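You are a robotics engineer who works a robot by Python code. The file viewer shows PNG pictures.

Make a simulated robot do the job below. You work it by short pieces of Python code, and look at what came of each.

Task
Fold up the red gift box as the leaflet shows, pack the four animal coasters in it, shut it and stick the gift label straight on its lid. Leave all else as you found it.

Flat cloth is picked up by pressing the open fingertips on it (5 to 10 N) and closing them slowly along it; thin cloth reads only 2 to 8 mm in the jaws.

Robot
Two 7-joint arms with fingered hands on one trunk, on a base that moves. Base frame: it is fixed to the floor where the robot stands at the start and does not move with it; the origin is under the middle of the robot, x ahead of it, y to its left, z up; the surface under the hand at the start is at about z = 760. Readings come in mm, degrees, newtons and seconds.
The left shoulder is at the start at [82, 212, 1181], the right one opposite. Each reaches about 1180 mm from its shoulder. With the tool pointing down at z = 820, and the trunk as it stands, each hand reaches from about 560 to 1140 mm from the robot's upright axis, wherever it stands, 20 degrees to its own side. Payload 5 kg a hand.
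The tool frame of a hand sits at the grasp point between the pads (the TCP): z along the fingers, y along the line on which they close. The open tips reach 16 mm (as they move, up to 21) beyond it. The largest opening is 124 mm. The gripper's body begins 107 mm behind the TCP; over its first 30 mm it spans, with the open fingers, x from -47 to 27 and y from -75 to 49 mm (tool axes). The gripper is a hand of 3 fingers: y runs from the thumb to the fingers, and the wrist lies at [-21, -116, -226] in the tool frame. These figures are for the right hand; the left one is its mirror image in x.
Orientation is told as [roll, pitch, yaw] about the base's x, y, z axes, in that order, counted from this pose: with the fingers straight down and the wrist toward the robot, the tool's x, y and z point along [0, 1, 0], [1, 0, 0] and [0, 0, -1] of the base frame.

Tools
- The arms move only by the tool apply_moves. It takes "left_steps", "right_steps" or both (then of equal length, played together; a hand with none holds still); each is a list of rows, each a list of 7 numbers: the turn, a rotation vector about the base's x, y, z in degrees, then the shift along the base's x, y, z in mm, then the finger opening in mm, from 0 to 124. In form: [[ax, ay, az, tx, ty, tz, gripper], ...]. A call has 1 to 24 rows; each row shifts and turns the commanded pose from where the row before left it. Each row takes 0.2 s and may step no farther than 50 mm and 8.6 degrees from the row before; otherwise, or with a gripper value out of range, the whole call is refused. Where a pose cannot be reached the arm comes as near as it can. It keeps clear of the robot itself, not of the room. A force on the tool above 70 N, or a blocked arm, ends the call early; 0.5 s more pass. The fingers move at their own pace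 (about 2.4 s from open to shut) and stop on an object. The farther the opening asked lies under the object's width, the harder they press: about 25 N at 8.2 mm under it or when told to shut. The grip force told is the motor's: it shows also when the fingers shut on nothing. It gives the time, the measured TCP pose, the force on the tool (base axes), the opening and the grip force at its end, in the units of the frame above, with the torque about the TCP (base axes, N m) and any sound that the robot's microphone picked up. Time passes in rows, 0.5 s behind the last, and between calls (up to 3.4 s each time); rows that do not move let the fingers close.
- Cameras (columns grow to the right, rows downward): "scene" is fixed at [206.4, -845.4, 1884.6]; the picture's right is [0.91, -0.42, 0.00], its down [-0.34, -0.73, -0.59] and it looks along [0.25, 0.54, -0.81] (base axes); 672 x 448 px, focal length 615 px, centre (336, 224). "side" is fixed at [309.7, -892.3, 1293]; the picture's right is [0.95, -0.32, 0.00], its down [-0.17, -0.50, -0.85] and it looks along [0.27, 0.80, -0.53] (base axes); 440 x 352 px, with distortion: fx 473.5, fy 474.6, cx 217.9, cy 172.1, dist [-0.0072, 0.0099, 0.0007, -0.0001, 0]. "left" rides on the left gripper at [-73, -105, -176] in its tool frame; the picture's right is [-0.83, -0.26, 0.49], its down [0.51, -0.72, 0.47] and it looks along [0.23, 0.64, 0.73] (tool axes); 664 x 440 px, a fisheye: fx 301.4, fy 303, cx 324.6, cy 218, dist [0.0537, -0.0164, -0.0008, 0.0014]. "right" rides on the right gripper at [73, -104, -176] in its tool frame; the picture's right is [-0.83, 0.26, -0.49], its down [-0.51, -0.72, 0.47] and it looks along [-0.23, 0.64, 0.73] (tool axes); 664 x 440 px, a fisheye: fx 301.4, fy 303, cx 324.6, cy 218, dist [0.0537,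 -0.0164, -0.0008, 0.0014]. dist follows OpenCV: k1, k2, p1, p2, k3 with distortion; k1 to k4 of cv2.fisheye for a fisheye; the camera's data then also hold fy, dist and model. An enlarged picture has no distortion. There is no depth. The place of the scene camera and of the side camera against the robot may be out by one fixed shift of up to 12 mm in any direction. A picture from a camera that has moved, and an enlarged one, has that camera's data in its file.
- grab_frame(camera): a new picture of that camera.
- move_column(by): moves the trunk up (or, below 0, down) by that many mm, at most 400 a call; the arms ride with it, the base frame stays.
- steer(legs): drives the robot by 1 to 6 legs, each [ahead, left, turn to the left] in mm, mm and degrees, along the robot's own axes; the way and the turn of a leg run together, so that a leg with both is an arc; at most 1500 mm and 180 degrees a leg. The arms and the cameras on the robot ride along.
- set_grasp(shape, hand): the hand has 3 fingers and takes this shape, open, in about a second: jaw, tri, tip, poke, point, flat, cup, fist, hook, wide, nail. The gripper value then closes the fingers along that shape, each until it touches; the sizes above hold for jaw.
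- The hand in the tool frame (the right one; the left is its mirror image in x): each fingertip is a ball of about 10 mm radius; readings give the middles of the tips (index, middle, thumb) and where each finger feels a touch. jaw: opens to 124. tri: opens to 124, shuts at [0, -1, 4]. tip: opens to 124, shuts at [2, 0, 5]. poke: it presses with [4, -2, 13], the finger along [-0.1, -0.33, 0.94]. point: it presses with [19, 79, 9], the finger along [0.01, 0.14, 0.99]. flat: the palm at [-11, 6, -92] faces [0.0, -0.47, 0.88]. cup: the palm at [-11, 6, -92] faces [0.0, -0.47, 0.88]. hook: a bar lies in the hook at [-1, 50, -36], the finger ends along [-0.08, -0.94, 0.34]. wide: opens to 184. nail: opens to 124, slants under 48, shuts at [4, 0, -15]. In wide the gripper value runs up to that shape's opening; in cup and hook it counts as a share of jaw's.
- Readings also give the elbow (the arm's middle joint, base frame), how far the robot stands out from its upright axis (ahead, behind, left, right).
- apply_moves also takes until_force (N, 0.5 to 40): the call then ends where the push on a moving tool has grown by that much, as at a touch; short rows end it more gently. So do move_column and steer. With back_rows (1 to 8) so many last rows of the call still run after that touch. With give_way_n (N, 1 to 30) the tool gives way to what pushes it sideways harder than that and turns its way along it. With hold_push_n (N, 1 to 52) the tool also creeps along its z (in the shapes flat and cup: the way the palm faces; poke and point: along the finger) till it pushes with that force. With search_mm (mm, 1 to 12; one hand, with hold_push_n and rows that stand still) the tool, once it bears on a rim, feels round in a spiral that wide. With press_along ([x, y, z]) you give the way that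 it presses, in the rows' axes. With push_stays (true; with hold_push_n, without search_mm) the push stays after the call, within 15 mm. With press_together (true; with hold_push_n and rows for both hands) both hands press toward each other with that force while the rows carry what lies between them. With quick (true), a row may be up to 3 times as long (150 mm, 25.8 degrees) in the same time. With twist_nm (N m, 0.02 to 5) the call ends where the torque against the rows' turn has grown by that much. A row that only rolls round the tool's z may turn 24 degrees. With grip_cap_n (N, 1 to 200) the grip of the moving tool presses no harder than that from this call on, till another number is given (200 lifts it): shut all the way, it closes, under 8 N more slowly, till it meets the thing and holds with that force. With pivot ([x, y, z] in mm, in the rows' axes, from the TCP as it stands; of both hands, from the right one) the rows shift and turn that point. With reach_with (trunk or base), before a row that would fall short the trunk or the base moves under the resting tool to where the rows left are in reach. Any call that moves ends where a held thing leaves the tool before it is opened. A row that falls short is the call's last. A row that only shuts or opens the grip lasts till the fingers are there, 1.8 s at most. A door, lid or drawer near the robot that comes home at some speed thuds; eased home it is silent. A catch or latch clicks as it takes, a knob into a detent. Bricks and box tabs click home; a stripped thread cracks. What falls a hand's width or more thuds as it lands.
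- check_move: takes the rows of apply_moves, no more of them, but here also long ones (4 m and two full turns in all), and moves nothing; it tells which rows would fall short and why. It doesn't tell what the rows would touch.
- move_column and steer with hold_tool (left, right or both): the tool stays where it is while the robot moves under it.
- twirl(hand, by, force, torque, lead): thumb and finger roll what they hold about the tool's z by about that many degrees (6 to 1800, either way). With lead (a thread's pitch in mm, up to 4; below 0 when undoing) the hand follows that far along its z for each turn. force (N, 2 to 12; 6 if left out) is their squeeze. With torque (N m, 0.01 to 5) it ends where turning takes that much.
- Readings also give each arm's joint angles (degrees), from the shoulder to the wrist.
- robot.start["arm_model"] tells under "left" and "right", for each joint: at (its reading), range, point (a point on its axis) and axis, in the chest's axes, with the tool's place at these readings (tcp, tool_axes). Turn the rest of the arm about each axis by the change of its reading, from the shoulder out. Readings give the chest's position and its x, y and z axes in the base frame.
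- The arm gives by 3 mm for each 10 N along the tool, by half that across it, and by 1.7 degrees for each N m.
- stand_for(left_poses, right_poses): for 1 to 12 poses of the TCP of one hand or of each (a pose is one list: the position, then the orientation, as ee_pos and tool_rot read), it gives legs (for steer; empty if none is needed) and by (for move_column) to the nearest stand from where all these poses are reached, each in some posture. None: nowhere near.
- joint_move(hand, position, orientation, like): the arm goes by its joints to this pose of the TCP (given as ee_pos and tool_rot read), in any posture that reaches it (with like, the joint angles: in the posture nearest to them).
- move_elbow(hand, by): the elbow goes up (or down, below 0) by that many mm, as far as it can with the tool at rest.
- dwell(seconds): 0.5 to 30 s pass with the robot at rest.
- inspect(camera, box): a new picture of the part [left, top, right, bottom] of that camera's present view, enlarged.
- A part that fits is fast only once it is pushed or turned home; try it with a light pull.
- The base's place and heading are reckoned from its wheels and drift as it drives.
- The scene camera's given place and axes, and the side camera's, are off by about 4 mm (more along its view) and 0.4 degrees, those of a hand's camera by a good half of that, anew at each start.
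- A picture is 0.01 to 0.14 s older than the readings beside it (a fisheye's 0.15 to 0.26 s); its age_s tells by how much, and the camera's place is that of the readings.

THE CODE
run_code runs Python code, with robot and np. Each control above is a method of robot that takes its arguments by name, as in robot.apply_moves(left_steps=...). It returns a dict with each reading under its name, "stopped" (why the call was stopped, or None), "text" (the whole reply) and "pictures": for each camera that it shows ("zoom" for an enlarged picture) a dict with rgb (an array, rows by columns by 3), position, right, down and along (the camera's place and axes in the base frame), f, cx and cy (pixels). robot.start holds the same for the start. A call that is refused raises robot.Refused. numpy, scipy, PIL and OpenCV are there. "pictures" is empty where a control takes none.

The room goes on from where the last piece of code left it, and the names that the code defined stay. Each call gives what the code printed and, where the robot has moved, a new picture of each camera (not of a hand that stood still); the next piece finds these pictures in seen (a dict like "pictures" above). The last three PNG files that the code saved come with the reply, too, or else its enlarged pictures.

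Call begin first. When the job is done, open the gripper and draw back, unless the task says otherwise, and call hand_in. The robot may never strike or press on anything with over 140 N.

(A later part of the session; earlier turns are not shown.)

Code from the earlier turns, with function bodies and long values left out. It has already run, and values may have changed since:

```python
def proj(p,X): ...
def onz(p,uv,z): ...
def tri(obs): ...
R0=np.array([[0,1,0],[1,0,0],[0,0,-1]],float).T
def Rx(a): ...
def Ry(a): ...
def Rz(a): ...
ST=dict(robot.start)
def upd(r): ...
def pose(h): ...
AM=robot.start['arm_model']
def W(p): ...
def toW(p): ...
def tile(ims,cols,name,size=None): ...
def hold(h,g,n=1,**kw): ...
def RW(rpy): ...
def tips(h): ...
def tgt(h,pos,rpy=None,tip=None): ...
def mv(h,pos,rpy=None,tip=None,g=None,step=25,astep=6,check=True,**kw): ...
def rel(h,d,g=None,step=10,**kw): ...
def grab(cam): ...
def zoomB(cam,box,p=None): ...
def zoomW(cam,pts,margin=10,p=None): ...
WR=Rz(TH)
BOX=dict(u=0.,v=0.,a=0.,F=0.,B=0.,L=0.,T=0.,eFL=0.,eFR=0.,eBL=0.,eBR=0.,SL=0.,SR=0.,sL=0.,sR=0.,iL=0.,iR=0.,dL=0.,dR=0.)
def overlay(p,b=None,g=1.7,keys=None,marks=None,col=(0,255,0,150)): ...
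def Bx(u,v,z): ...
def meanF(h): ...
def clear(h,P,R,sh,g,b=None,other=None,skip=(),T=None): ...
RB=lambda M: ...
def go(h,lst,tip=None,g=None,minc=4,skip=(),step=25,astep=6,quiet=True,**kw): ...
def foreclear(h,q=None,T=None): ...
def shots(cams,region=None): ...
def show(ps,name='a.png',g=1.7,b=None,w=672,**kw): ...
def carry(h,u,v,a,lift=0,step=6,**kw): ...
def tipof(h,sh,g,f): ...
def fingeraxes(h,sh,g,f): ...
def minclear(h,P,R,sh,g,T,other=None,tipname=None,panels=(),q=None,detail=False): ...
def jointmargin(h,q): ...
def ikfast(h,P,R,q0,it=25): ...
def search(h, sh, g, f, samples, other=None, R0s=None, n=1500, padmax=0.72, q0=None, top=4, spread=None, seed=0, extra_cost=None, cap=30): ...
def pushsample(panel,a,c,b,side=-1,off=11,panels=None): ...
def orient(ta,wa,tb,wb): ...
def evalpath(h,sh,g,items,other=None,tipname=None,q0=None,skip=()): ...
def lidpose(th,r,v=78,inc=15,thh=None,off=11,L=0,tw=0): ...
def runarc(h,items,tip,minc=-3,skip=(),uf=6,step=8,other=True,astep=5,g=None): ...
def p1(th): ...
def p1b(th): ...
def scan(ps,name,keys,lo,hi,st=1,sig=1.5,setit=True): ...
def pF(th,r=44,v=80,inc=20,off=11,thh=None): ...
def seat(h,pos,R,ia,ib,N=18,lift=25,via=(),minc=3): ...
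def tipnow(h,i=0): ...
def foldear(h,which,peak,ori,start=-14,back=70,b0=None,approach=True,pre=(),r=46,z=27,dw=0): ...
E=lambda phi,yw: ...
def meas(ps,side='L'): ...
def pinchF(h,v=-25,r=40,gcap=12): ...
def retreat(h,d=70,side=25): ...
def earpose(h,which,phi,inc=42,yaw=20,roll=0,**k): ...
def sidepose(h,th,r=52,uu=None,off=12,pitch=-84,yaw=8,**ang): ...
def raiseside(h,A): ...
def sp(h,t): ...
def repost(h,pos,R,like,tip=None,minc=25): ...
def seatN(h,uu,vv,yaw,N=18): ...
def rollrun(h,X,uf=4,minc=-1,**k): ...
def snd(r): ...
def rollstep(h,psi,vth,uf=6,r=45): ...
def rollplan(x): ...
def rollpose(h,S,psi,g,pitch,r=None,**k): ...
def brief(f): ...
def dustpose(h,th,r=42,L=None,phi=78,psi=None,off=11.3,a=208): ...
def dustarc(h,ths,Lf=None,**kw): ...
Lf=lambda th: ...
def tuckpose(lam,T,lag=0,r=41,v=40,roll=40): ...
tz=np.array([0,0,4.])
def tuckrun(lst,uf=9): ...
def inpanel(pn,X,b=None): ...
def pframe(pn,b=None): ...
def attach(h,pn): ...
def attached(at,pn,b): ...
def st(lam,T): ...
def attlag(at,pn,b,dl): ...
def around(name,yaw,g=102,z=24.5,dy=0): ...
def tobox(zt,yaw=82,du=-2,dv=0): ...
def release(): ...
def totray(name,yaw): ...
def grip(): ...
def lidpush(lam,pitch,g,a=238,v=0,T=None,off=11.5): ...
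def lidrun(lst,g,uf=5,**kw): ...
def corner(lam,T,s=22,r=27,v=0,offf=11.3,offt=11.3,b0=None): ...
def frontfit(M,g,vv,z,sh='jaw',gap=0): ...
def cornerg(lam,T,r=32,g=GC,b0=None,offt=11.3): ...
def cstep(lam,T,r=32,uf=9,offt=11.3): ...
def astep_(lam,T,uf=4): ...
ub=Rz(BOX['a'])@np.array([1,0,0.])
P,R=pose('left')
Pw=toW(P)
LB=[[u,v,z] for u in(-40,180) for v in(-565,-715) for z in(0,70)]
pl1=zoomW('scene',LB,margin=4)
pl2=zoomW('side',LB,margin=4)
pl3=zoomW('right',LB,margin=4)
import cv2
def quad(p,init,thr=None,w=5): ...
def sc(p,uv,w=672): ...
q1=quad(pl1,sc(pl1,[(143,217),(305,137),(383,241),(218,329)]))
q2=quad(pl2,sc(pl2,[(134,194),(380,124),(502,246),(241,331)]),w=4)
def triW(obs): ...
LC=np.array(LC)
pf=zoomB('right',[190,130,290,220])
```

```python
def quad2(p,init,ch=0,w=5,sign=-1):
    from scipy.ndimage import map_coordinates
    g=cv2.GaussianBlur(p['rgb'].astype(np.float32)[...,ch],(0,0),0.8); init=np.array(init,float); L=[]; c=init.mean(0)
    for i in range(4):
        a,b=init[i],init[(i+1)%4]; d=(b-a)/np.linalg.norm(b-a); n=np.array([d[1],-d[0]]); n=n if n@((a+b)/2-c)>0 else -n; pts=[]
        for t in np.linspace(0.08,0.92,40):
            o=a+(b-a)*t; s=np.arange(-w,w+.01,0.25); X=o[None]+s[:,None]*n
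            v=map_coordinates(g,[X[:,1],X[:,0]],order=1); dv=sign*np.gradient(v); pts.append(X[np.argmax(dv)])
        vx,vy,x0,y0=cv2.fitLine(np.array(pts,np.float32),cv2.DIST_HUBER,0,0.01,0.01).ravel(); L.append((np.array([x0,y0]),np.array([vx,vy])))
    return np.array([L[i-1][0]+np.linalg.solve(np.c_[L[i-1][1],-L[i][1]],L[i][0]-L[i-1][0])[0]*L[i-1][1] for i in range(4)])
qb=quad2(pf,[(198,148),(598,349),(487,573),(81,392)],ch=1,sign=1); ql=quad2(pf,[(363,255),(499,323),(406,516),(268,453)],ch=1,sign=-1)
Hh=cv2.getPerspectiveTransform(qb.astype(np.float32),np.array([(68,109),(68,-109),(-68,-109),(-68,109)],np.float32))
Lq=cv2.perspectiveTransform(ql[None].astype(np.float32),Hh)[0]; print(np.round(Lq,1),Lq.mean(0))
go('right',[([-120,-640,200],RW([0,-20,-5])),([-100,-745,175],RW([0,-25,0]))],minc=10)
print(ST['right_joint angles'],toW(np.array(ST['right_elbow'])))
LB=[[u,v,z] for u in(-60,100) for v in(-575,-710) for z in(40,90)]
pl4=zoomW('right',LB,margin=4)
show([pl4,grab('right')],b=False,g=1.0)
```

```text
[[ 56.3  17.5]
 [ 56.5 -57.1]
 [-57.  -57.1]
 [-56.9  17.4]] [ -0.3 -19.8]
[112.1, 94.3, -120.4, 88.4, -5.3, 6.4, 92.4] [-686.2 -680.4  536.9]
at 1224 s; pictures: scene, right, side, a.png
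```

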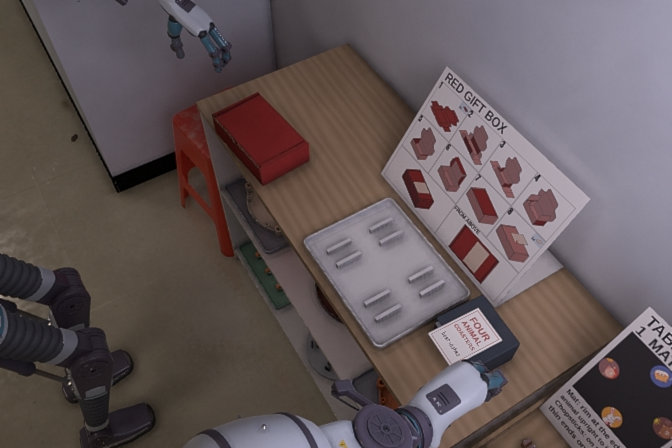

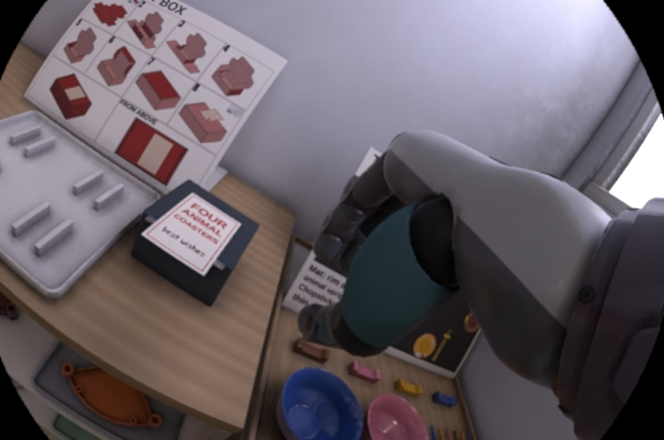

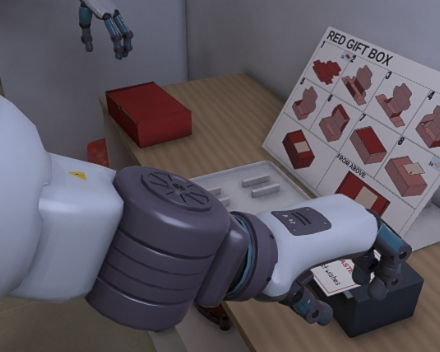

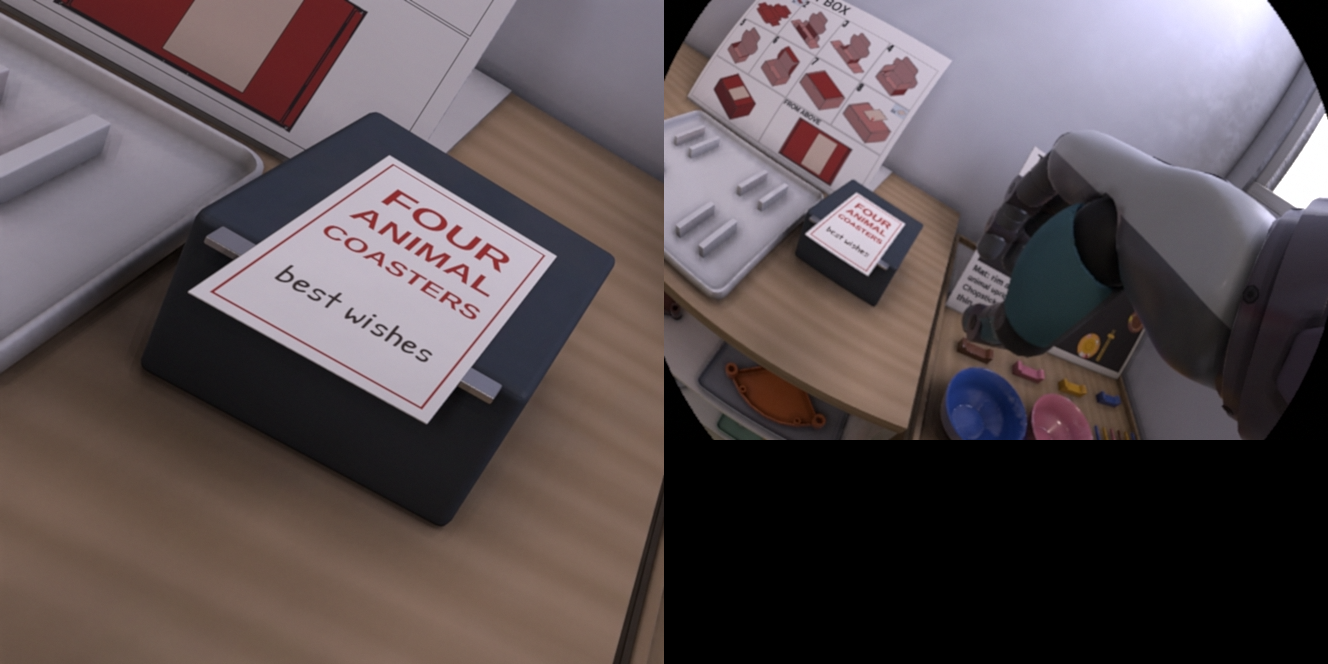

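```python
q4=quad(pl4,[(188,291),(390,155),(557,257),(428,423)])
LC=[]
for i in range(4):
    X,e=triW([(pl1,q1[i]),(pl2,q2[i]),(pl4,q4[i])]); LC.append(X); print(i,X,e, triW([(pl1,q1[i]),(pl4,q4[i])]))
LC=np.array(LC); print([round(np.linalg.norm(LC[i]-LC[(i+1)%4]),1) for i in range(4)])
for z in (70,75,80,85):
    print(z,[np.round(np.mean([toW(onz(p,q[i],760+z)) for i in range(4)],0)[:2],1).tolist() for p,q in((pl1,q1),(pl2,q2),(pl4,q4))],[round(np.linalg.norm(toW(onz(p,q[0],760+z))-toW(onz(p,q[1],760+z))),1) for p,q in((pl1,q1),(pl2,q2),(pl4,q4))])
print('bottom',triW([(pl1,(268,382)),(pl2,sc(pl2,(327,485))),(pl4,(445,526))]))
print('lip',triW([(pl1,(266,329)),(pl4,(492,400))]),triW([(pl1,(166,185)),(pl4,(205,240))]))
qR=np.array([28,15,-31,114,2,-80,26.])
for nm,M in [('p90',Ry(-90)),('p75',Ry(-75)),('p60',Ry(-60)),('p90y20',Rz(-20)@Ry(-90)),('p90y-20',Rz(20)@Ry(-90)),('thumbup',Ry(-90)@Rz(180)),('thumbup y30',Rz(30)@Ry(-90)@Rz(180))]:
  for pos,dz in (([-42,-637,80],-3.5),(Bx(-50,-20,70),BOX['a'])):
    R=RW([0,0,0]); R=WR@Rz(dz)@M@R0; P,R=tgt('right',pos,R,tz)
    best=None
    for seed in (qR,[20,30,-20,100,0,20,20],[20,30,-20,100,90,-20,60],[20,30,-20,100,-90,20,-60],[30,40,-30,90,60,30,-120],[30,40,-30,90,-60,30,150]):
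        q,e=ikfast('right',P,R,np.array(seed,float),it=60)
        if e<1:
            m=jointmargin('right',q) if 0 else min(min(a-lo,hi-a) for a,(lo,hi) in zip(q,AM['right']['range']))
            if best is None or m>best[0]: best=(m,q)
    print(nm,np.round(pos),None if best is None else (round(best[0]),np.round(best[1]),foreclear('right',best[1])[:1]),[x for x in clear('right',P,R,'jaw',0) if x[2] not in('disp',)][:3])
```

```text
0 [ -44.5 -595.3   75.7] [2.3 0.8 2.2] (array([ -41.2, -594. ,   71.1]), array([1. , 1.1]))
1 [  68.4 -603.3   77.4] [2.6 1.7 1.2] (array([  71.4, -602.8,   75.3]), array([0.9, 1. ]))
2 [  62.8 -679.5   78. ] [2.9 2.  1.5] (array([  66.1, -679.7,   75.6]), array([1.2, 1.2]))
3 [ -50.3 -672.    76.9] [2.7 1.2 2.6] (array([ -46.8, -671.7,   71.9]), array([1.5, 1.5]))
[np.float64(113.2), np.float64(76.4), np.float64(113.4), np.float64(76.9)]
70 [[[15.2, -635.6, 70.0]], [[13.7, -631.2, 70.0]], [[15.5, -636.8, 70.0]]] [np.float64(115.0), np.float64(114.4), np.float64(119.8)]
75 [[[12.9, -637.0, 75.0]], [[9.7, -635.2, 75.0]], [[9.0, -637.8, 75.0]]] [np.float64(114.5), np.float64(113.1), np.float64(117.1)]
80 [[[10.7, -638.5, 80.0]], [[5.7, -639.2, 80.0]], [[2.6, -638.7, 80.0]]] [np.float64(113.9), np.float64(111.9), np.float64(114.4)]
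85 [[[8.5, -640.0, 85.0]], [[1.6, -643.2, 85.0]], [[-3.9, -639.6, 85.0]]] [np.float64(113.4), np.float64(110.7), np.float64(111.7)]
bottom (array([ -17.7, -695.2,    4.9]), array([3.4, 1. , 3.1]))
lip (array([ -23. , -685.5,   70.8]), array([1.4, 1.4])) (array([ -16.3, -584. ,   69.7]), array([1. , 1.1]))
p90 [ -42 -637   80] (54, array([21., 31.,  9., 58., 13., 61., 24.]), [(126, 'table')]) [(23.5, 'thumb', 'table'), (33.5, 'flange', 'table'), (39.5, 'palm', 'table')]
p90 [-109.   29.   70.] (43, array([ 26.,  20., -58.,  88.,  56.,  68., -50.]), [(176, 'table')]) [(-9.4, 'thumb', 'F'), (-7.9, 'ttip', 'L'), (-7.6, 'thumb', 'T')]
p75 [ -42 -637   80] (64, array([12., 41.,  1., 73., 29., 42., 15.]), [(156, 'table')]) [(42.4, 'thumb', 'table'), (55.2, 'ttip', 'table'), (59.4, 'thumb', 'tray')]
p75 [-109.   29.   70.] (44, array([  21.,   21.,  -53.,  100., -109.,  -54.,  117.]), [(201, 'table')]) [(-11.2, 'ttip', 'T'), (-9.5, 'ttip', 'F'), (-8.2, 'ttip', 'L')]
p60 [ -42 -637   80] (61, array([ 8., 41.,  9., 83., 14., 20., 29.]), [(183, 'table')]) [(57.6, 'thumb', 'table'), (59.4, 'ttip', 'table'), (71.1, 'thumb', 'tray')]
p60 [-109.   29.   70.] (35, array([ 43.,  32., -79., 109., -71., -70., 100.]), [(204, 'table')]) [(-11.0, 'ttip', 'F'), (-9.4, 'ttip', 'T'), (-9.2, 'ttip', 'L')]
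p90y20 [ -42 -637   80] (53, array([ 18.,  30.,   2.,  67.,  40.,  57., -10.]), [(118, 'table')]) [(17.0, 'cam', 'table'), (17.6, 'thumb', 'tray'), (23.5, 'thumb', 'table')]
p90y20 [-109.   29.   70.] (32, array([ 23.,   9., -52.,  83.,  56.,  77., -64.]), [(180, 'table')]) [(-10.6, 'thumb', 'F'), (-8.8, 'thumb', 'T'), (-7.9, 'ttip', 'L')]
p90y-20 [ -42 -637   80] (35, array([32., 39., -6., 40., 10., 80., 41.]), [(105, 'table')]) [(23.0, 'flange', 'table'), (23.5, 'thumb', 'table'), (30.2, 'palm', 'table')]
p90y-20 [-109.   29.   70.] (51, array([ 33.,  29., -65.,  88.,  52.,  64., -31.]), [(146, 'table')]) [(-10.6, 'thumb', 'F'), (-8.8, 'thumb', 'T'), (-7.9, 'ttip', 'L')]
thumbup [ -42 -637   80] (48, array([ 43.,  80., -61.,  96.,  -3., -16., -90.]), [(227, 'tray')]) [(20.5, 'middle', 'table'), (30.1, 'index', 'table'), (30.2, 'palm', 'table')]
thumbup [-109.   29.   70.] (28, array([  84.,   24., -116.,  116.,   -2.,  -85.,  -70.]), [(181, 'SR')]) [(-11.6, 'middle', 'T'), (-9.7, 'middle', 'F'), (-9.6, 'index', 'F')]
thumbup y30 [ -42 -637   80] (64, array([ 53.,  80., -70.,  80., -12.,  23., -99.]), [(227, 'table')]) [(20.5, 'middle', 'table'), (30.0, 'index', 'table'), (30.0, 'palm', 'table')]
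thumbup y30 [-109.   29.   70.] (15, array([  6.,  -8., -11., 119.,  17., -62., 146.]), [(213, 'SR')]) [(-10.8, 'index', 'F'), (-10.1, 'index', 'T'), (-8.8, 'middle', 'F')]
at 1224 s; pictures: none, as the robot has not moved
```

```python
go('right',[([-200,-620,230],RW([0,-35,0]))],minc=10)
print(ST['right_joint angles'])
Rt=WR@Rz(-3.7)@Ry(-55)@R0
P,_=tgt('right',[-170,-600,190],Rt)
q,e=ikfast('right',P,Rt,np.array([8,41,9,83,14,20,29.]),it=60); print(np.round(q),e)
repost('right',[-170,-600,190],Rt,list(map(float,q)))
```

```text
[125.9, 114.9, -128.0, 116.9, -5.5, -4.9, 80.0]
[-17.  42.  28. 112.  19.   4.  31.] 0.002267182590238356
posture [-17.  42.  28. 112.  18.   4.  31.] e 0.0 (142.4068364222257, 'ttip', 'tray')
right W [-170.1 -600.   189.5] rpy [  0.4 -55.1  -3.9] F [ 0.   0.3 -0.4] w 37.3 ff 0.1 jaw 
   tips [[-149.5, -593.8, 208.9], [-151.4, -617.3, 209.6], [-183.9, -599.1, 164.0]] elb [-862. -532.  260.] q [-18  42  28 112  20   4  30]
at 1234 s; pictures: scene, right, side
```

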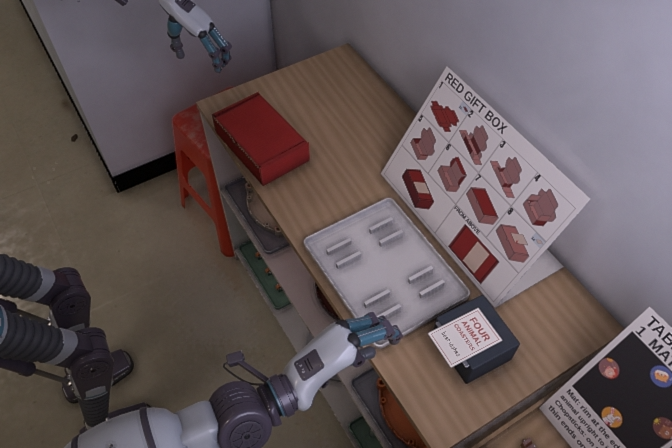

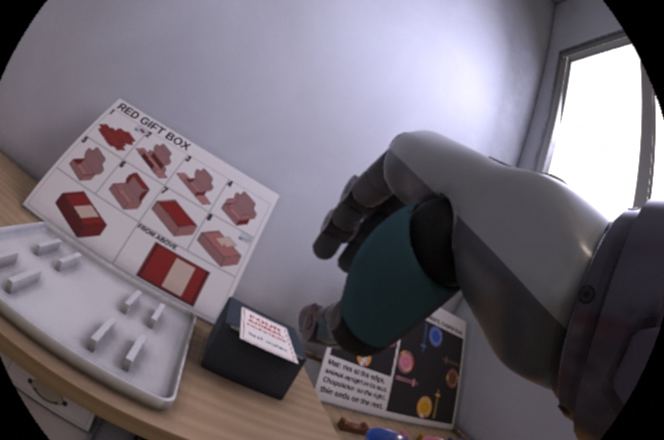

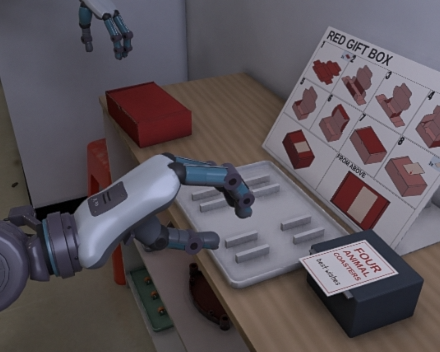

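```python
LB=[[u,v,z] for u in(-60,80) for v in(-585,-690) for z in(60,90)]
pl5=zoomW('right',LB,margin=3)
q5=quad(pl5,proj(pl5,W(LC)),w=12); print(q5,proj(pl5,W(LC)))
LC2=[]
for i in range(4):
    X,e=triW([(pl1,q1[i]),(pl2,q2[i]),(pl4,q4[i]),(pl5,q5[i])]); LC2.append(X); print(i,X,e,triW([(pl1,q1[i]),(pl5,q5[i])]))
LC2=np.array(LC2)
Rg=WR@Rz(-3.5)@Ry(-87)@R0
e0=(LC2[0]+LC2[3])/2; dl=Rz(-3.5)@np.array([1,0,0.]); print(e0)
go('right',[(e0-dl*70+[0,0,40],WR@Rz(-3.5)@Ry(-75)@R0),(e0-dl*45,Rg)],tip=tz,g=30,minc=10,skip=('disp',),step=15)
print(ST['right_joint angles'],foreclear('right'),tips('right'))
pl6=zoomW('right',[[u,v,z] for u in(-110,80) for v in(-585,-690) for z in(45,110)],margin=3)
pl7=zoomW('side',[[u,v,z] for u in(-120,40) for v in(-585,-690) for z in(45,110)],margin=3)
ims=[overlay(p,False,1.1,marks=LC2) for p in(pl5,pl6,pl7)]
tile(ims,2,'a.png')
```

```text
[[169.8 317.2]
 [198.  121.5]
 [458.7 245.9]
 [525.  474.8]] [[158.6 307.4]
 [187.2 113.9]
 [449.2 237.8]
 [511.8 460.9]]
0 [ -45.4 -596.4   76.4] [2.9 0.9 2.2 1.9] (array([ -43.2, -597.2,   75.8]), array([1.8, 1.8]))
1 [  67.1 -604.6   78.3] [3.4 1.6 1.5 2.2] (array([  69.8, -605.5,   78. ]), array([2.1, 2.1]))
2 [  61.7 -680.5   78.6] [3.6 2.  1.4 2.2] (array([  64.4, -681.7,   78.3]), array([2.3, 2.3]))
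3 [ -51.3 -673.    77.6] [3.5 1.5 2.3 2.6] (array([ -49.2, -674.2,   76.9]), array([2.6, 2.6]))
[ -48.3 -634.7   77. ]
[12.0, 30.8, 12.9, 68.6, 12.7, 56.5, 23.8] [(183, 'table'), (210, 'tray'), (325, 'disp')] [[ -89.6 -625.2  104.2]
 [ -92.  -649.3  104.2]
 [ -94.7 -632.6   52.9]]
at 1237 s; pictures: scene, right, side, a.png
```

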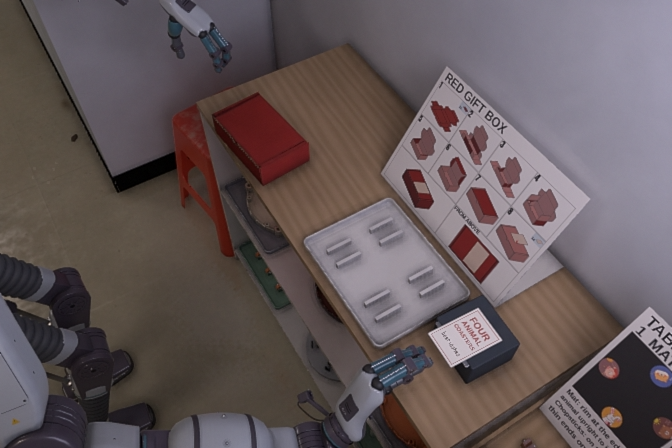

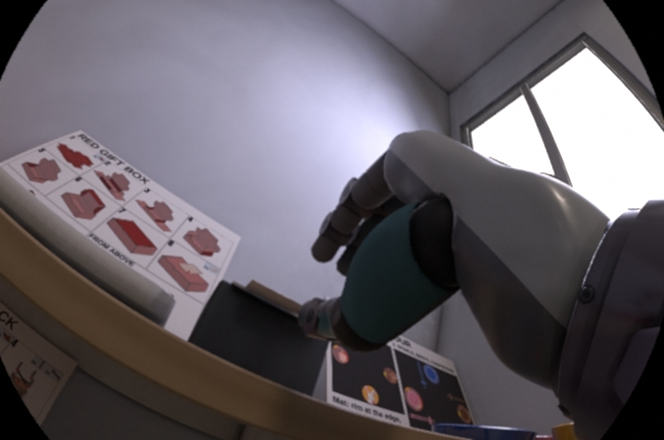

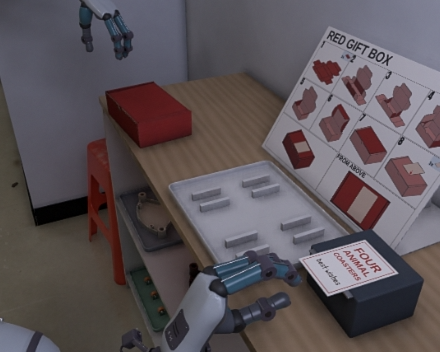

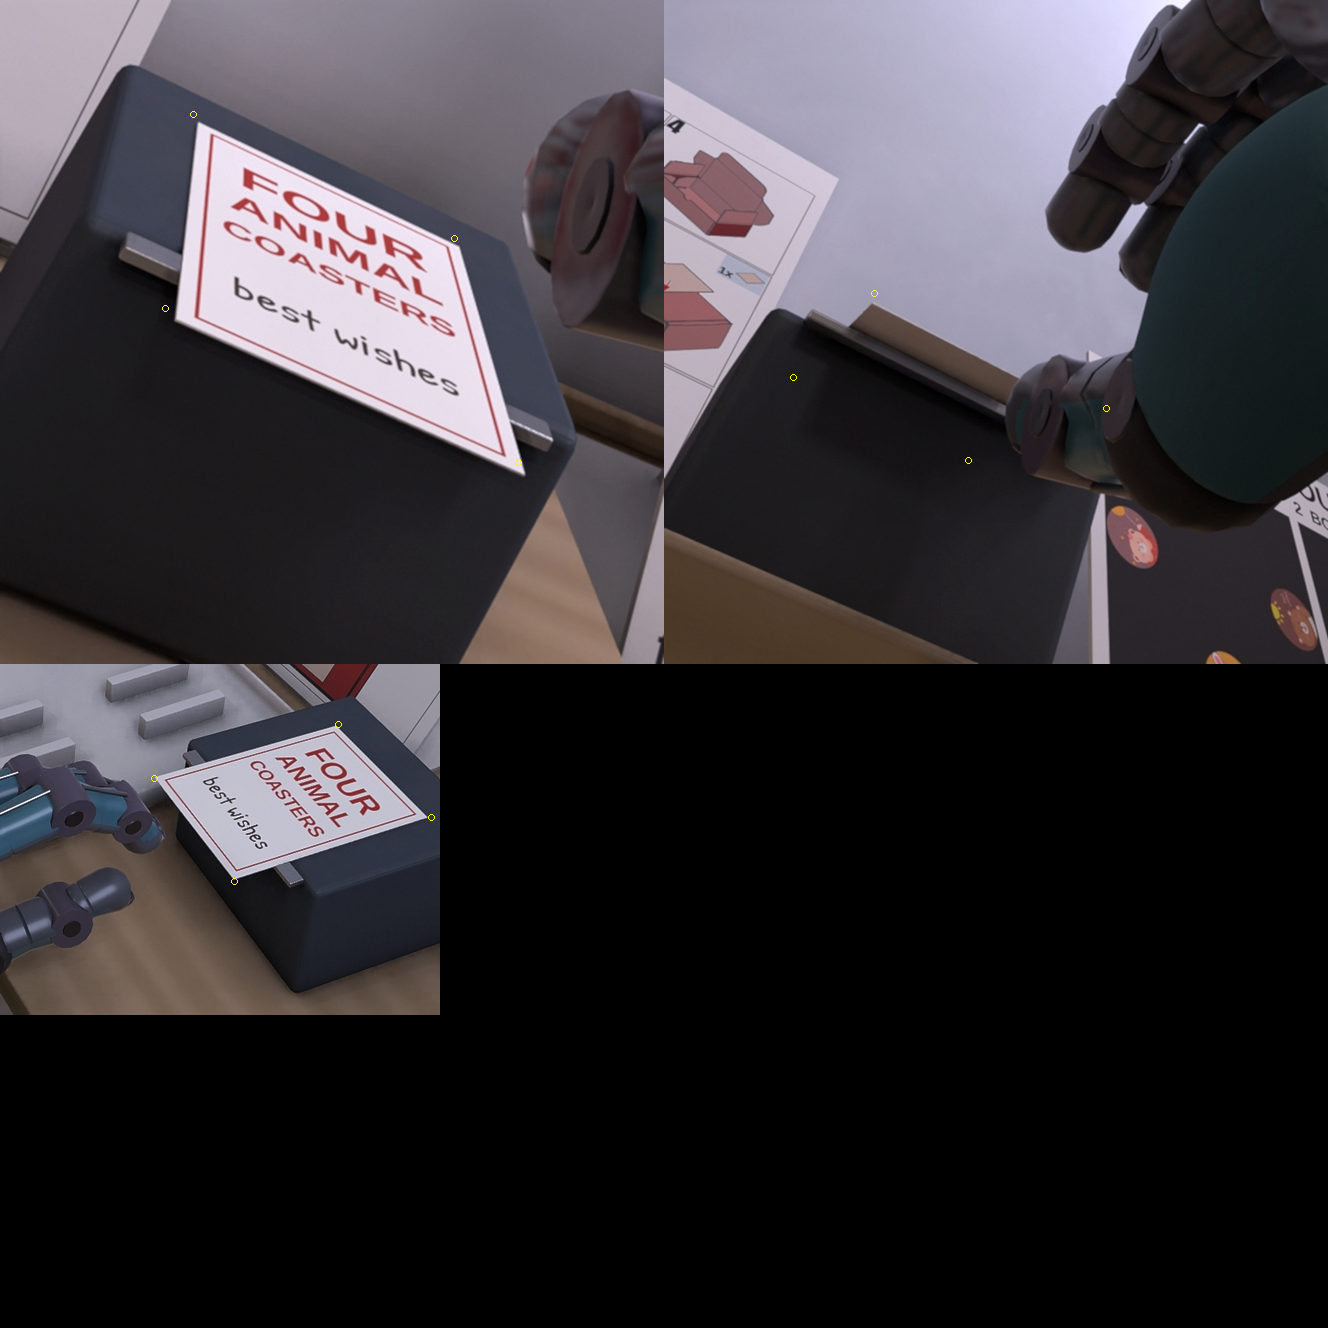

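```python
c0,e=triW([(pl4,q4[0]),(pl5,q5[0]),(pl6,(207,303))]); print(c0,e)
c0b,e=triW([(pl1,q1[0]),(pl2,q2[0]),(pl4,q4[0]),(pl5,q5[0]),(pl6,(207,303))]); print(c0b,e)
e1=e0+((c0+c0b)/2-LC2[0]); print(e1)
r=mv('right',e1+dl*9.5,Rg,tip=tz,g=30,step=5,until_force=2,quiet=True); print(r['stopped'],meanF('right'),tips('right'))
reg=[[u,v,z] for u in(-75,-5) for v in(-595,-680) for z in(45,110)]
p1=zoomW('right',reg,margin=3); p2=zoomW('side',reg,margin=3); p3=zoomW('scene',reg,margin=3)
tile([overlay(p,False,1.3) for p in(p1,p2,p3)],2,'a.png')
```

```text
[ -45.9 -596.7   74.5] [1.4 1.6 1.1]
[ -44.6 -596.3   75.3] [2.6 1.7 2.1 1.9 1.5]
[ -48.2 -634.8   75.5]
None [-0.   0.1 -0.1] [[ -35.8 -627.3   99.4]
 [ -38.4 -651.4   99.4]
 [ -41.1 -634.6   48.1]]
at 1240 s; pictures: scene, right, side, a.png
```

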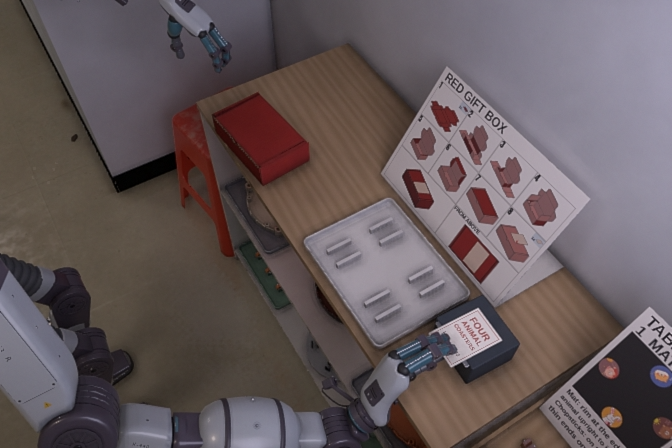

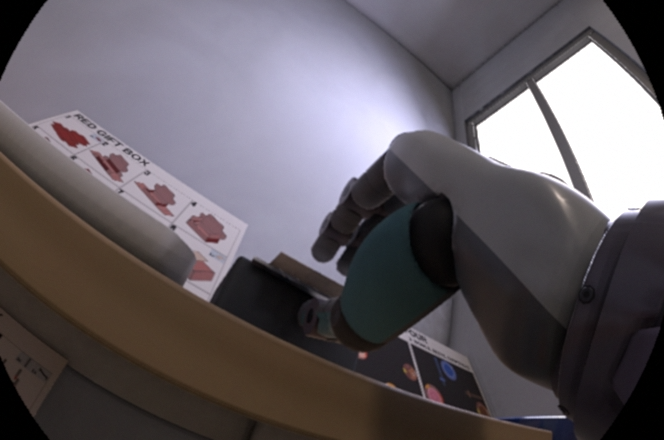

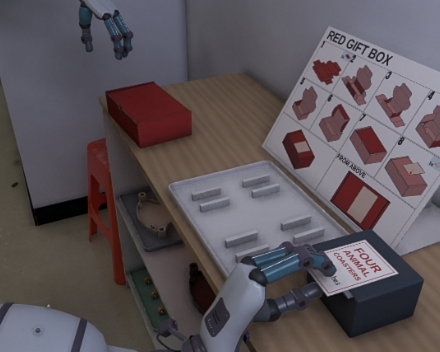

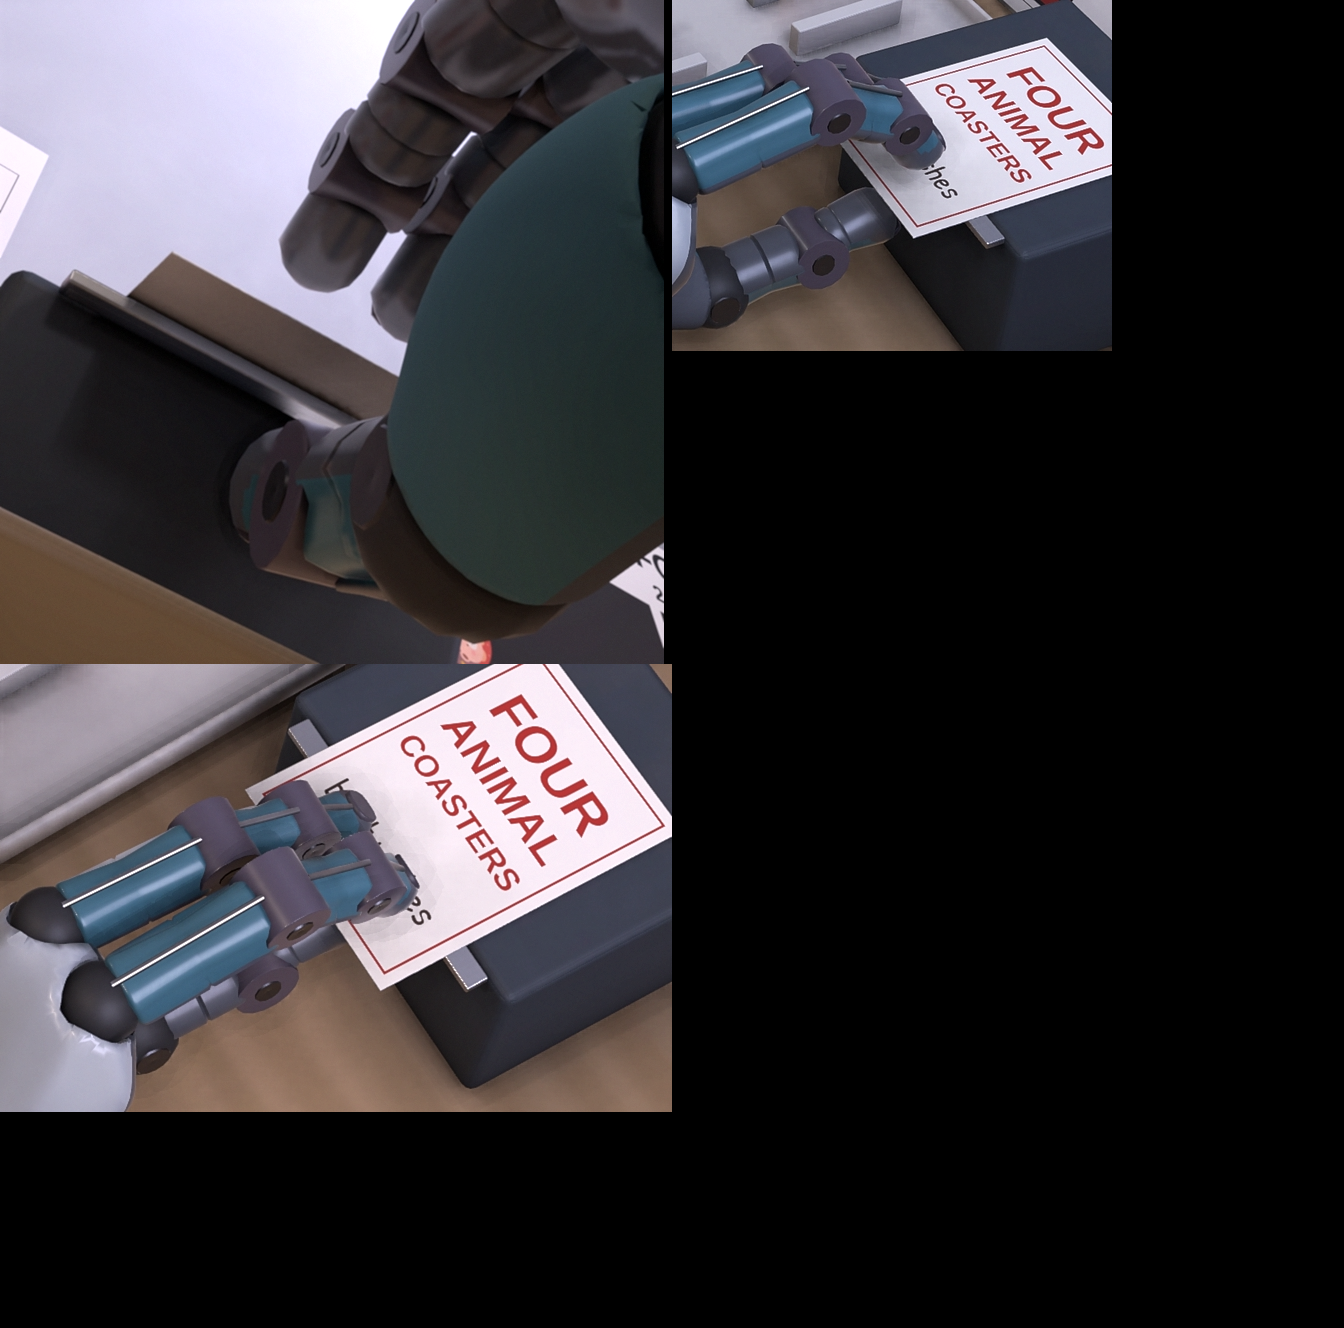

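```python
r=hold('right',10,3,grip_cap_n=200); print(snd(r),meanF('right'),tips('right'))
p1=zoomW('right',reg,margin=3); p2=zoomW('side',reg,margin=3); p3=zoomW('scene',reg,margin=3)
mk=np.r_[tips('right'),LC2[[0,3]]+(e1-e0)]
ims=[overlay(p,False,1.3,marks=mk) for p in(p1,p2,p3)]; ims[1]=ims[1].resize((664,530))
tile(ims,2,'a.png')
```

```text
{} [-0.1  0.2  0.2] [[ -36.9 -626.6   89.2]
 [ -39.1 -650.2   89.3]
 [ -39.7 -635.6   58.5]]
at 1243 s; pictures: scene, right, side, a.png
```

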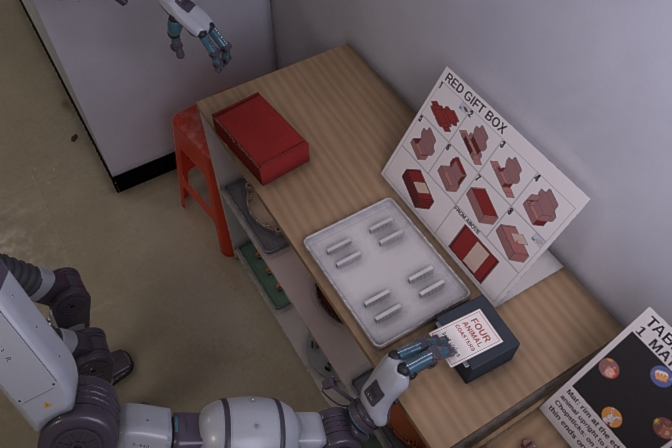

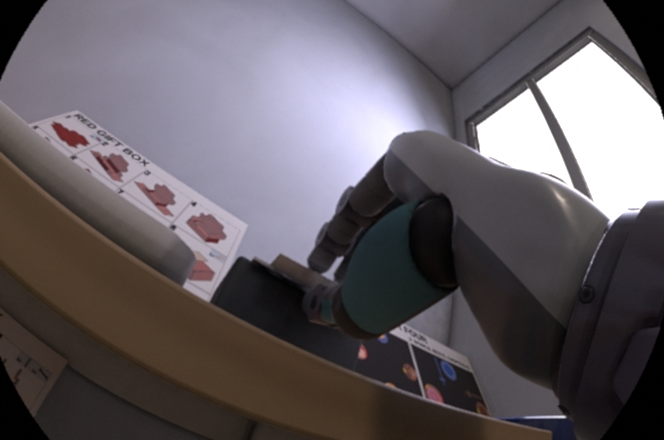

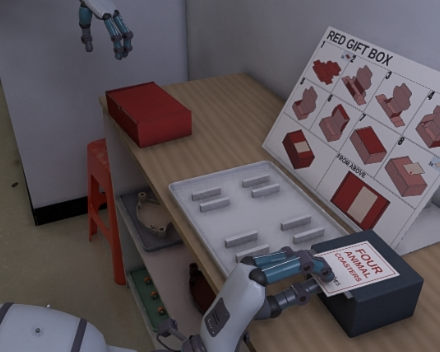

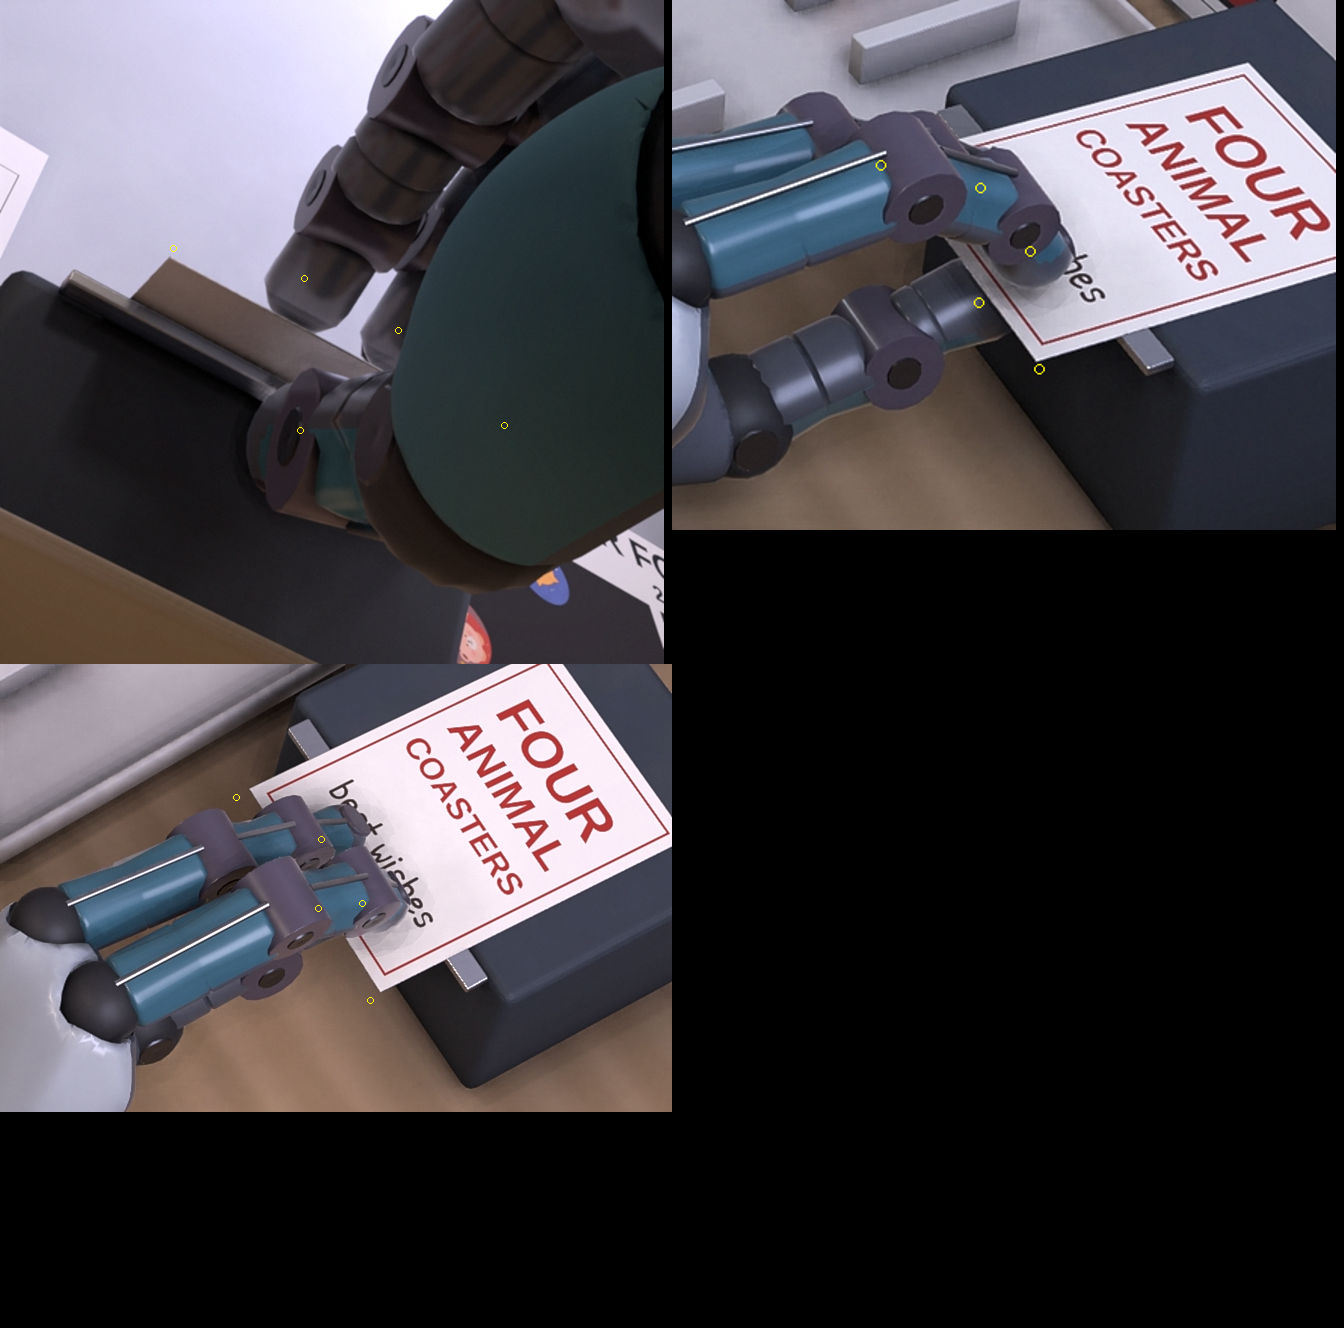

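```python
rel('right',dl*2.5+np.array([0,0,0.8]),step=1.5,quiet=True)
r=hold('right',0,1); r=hold('right',0,3); print(snd(r),meanF('right'),ST['right_gripper_width'],ST['right_finger_force'])
pa=zoomW('side',LB,margin=10)
r=rel('right',-dl*4+np.array([0,0,8]),step=2,until_force=5,quiet=True); print(r['stopped'],snd(r),meanF('right'))
p1=zoomW('right',LB,margin=10); p2=zoomW('side',LB,margin=10); p3=zoomW('scene',LB,margin=10)
ims=[overlay(p,False,1.2) for p in(pa,p2,p1,p3)]; ims[0]=ims[0].resize((664,530)); ims[1]=ims[1].resize((664,530))
tile(ims,2,'a.png')
```

```text
{} [-1.7  2.5  0.3] 0.0 25.0
None {} [ 0.1 -0.3  0.5]
at 1248 s; pictures: scene, right, side, a.png
```

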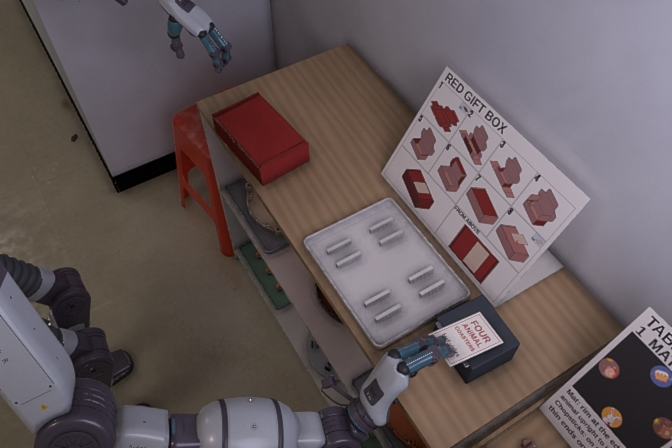

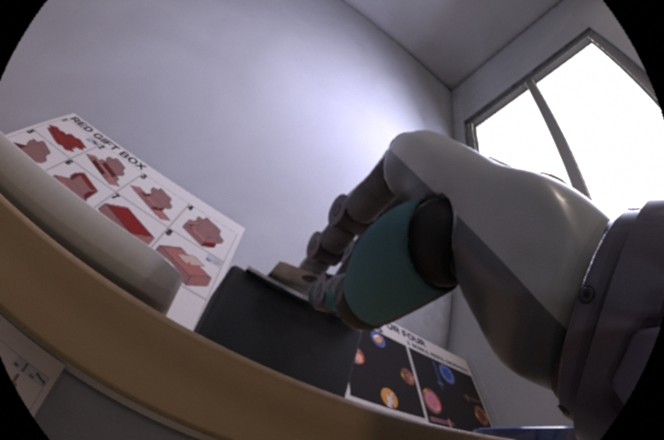

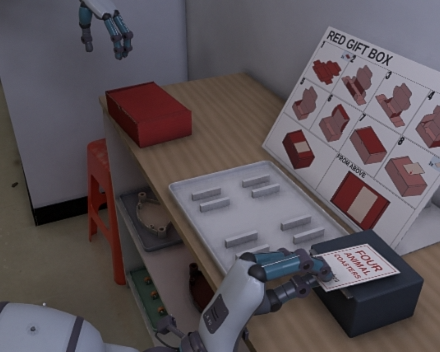

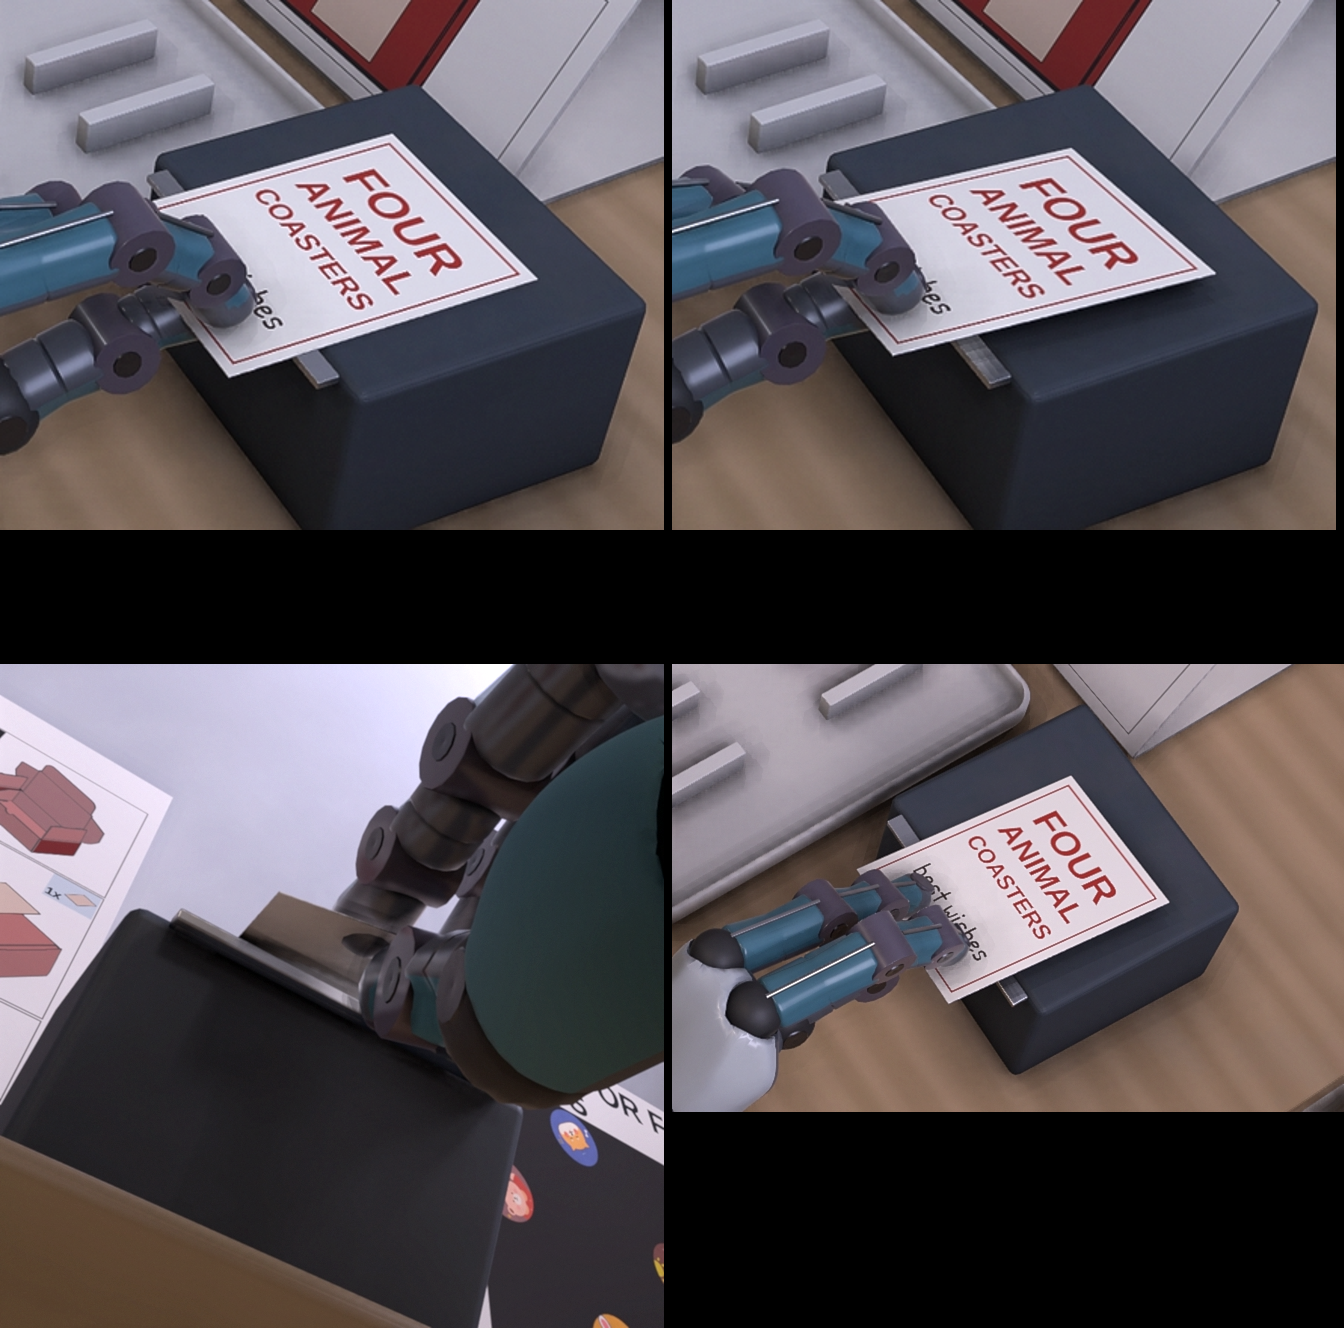

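```python
r=hold('right',0,3,grip_cap_n=8); print(snd(r),meanF('right'),ST['right_gripper_width'],ST['right_finger_force'],ST['right_fingertips'])
pa=zoomW('side',LB,margin=10)
r=rel('right',np.array([0,0,20]),step=4,until_force=5,quiet=True); print(r['stopped'],snd(r),meanF('right'))
upd(robot.dwell(seconds=2))
LB2=[[u,v,z] for u in(-60,80) for v in(-585,-690) for z in(70,120)]
p1=zoomW('right',LB2,margin=10); p2=zoomW('side',LB2,margin=10); p3=zoomW('scene',LB2,margin=10)
ims=[overlay(p,False,1.2) for p in(pa,p2,p1,p3)]; ims[0]=ims[0].resize((664,530)); ims[1]=ims[1].resize((664,530))
tile(ims,2,'a.png')
```

```text
{} [0.1 0.1 0.2] 0.0 7.9 [[7.5, 6.7, 4.6], [-15.7, 9.4, 3.6], [1.6, -9.4, 2.9]]
None {} [0.1 0.1 0. ]
at 1254 s; pictures: scene, right, side, a.png
```

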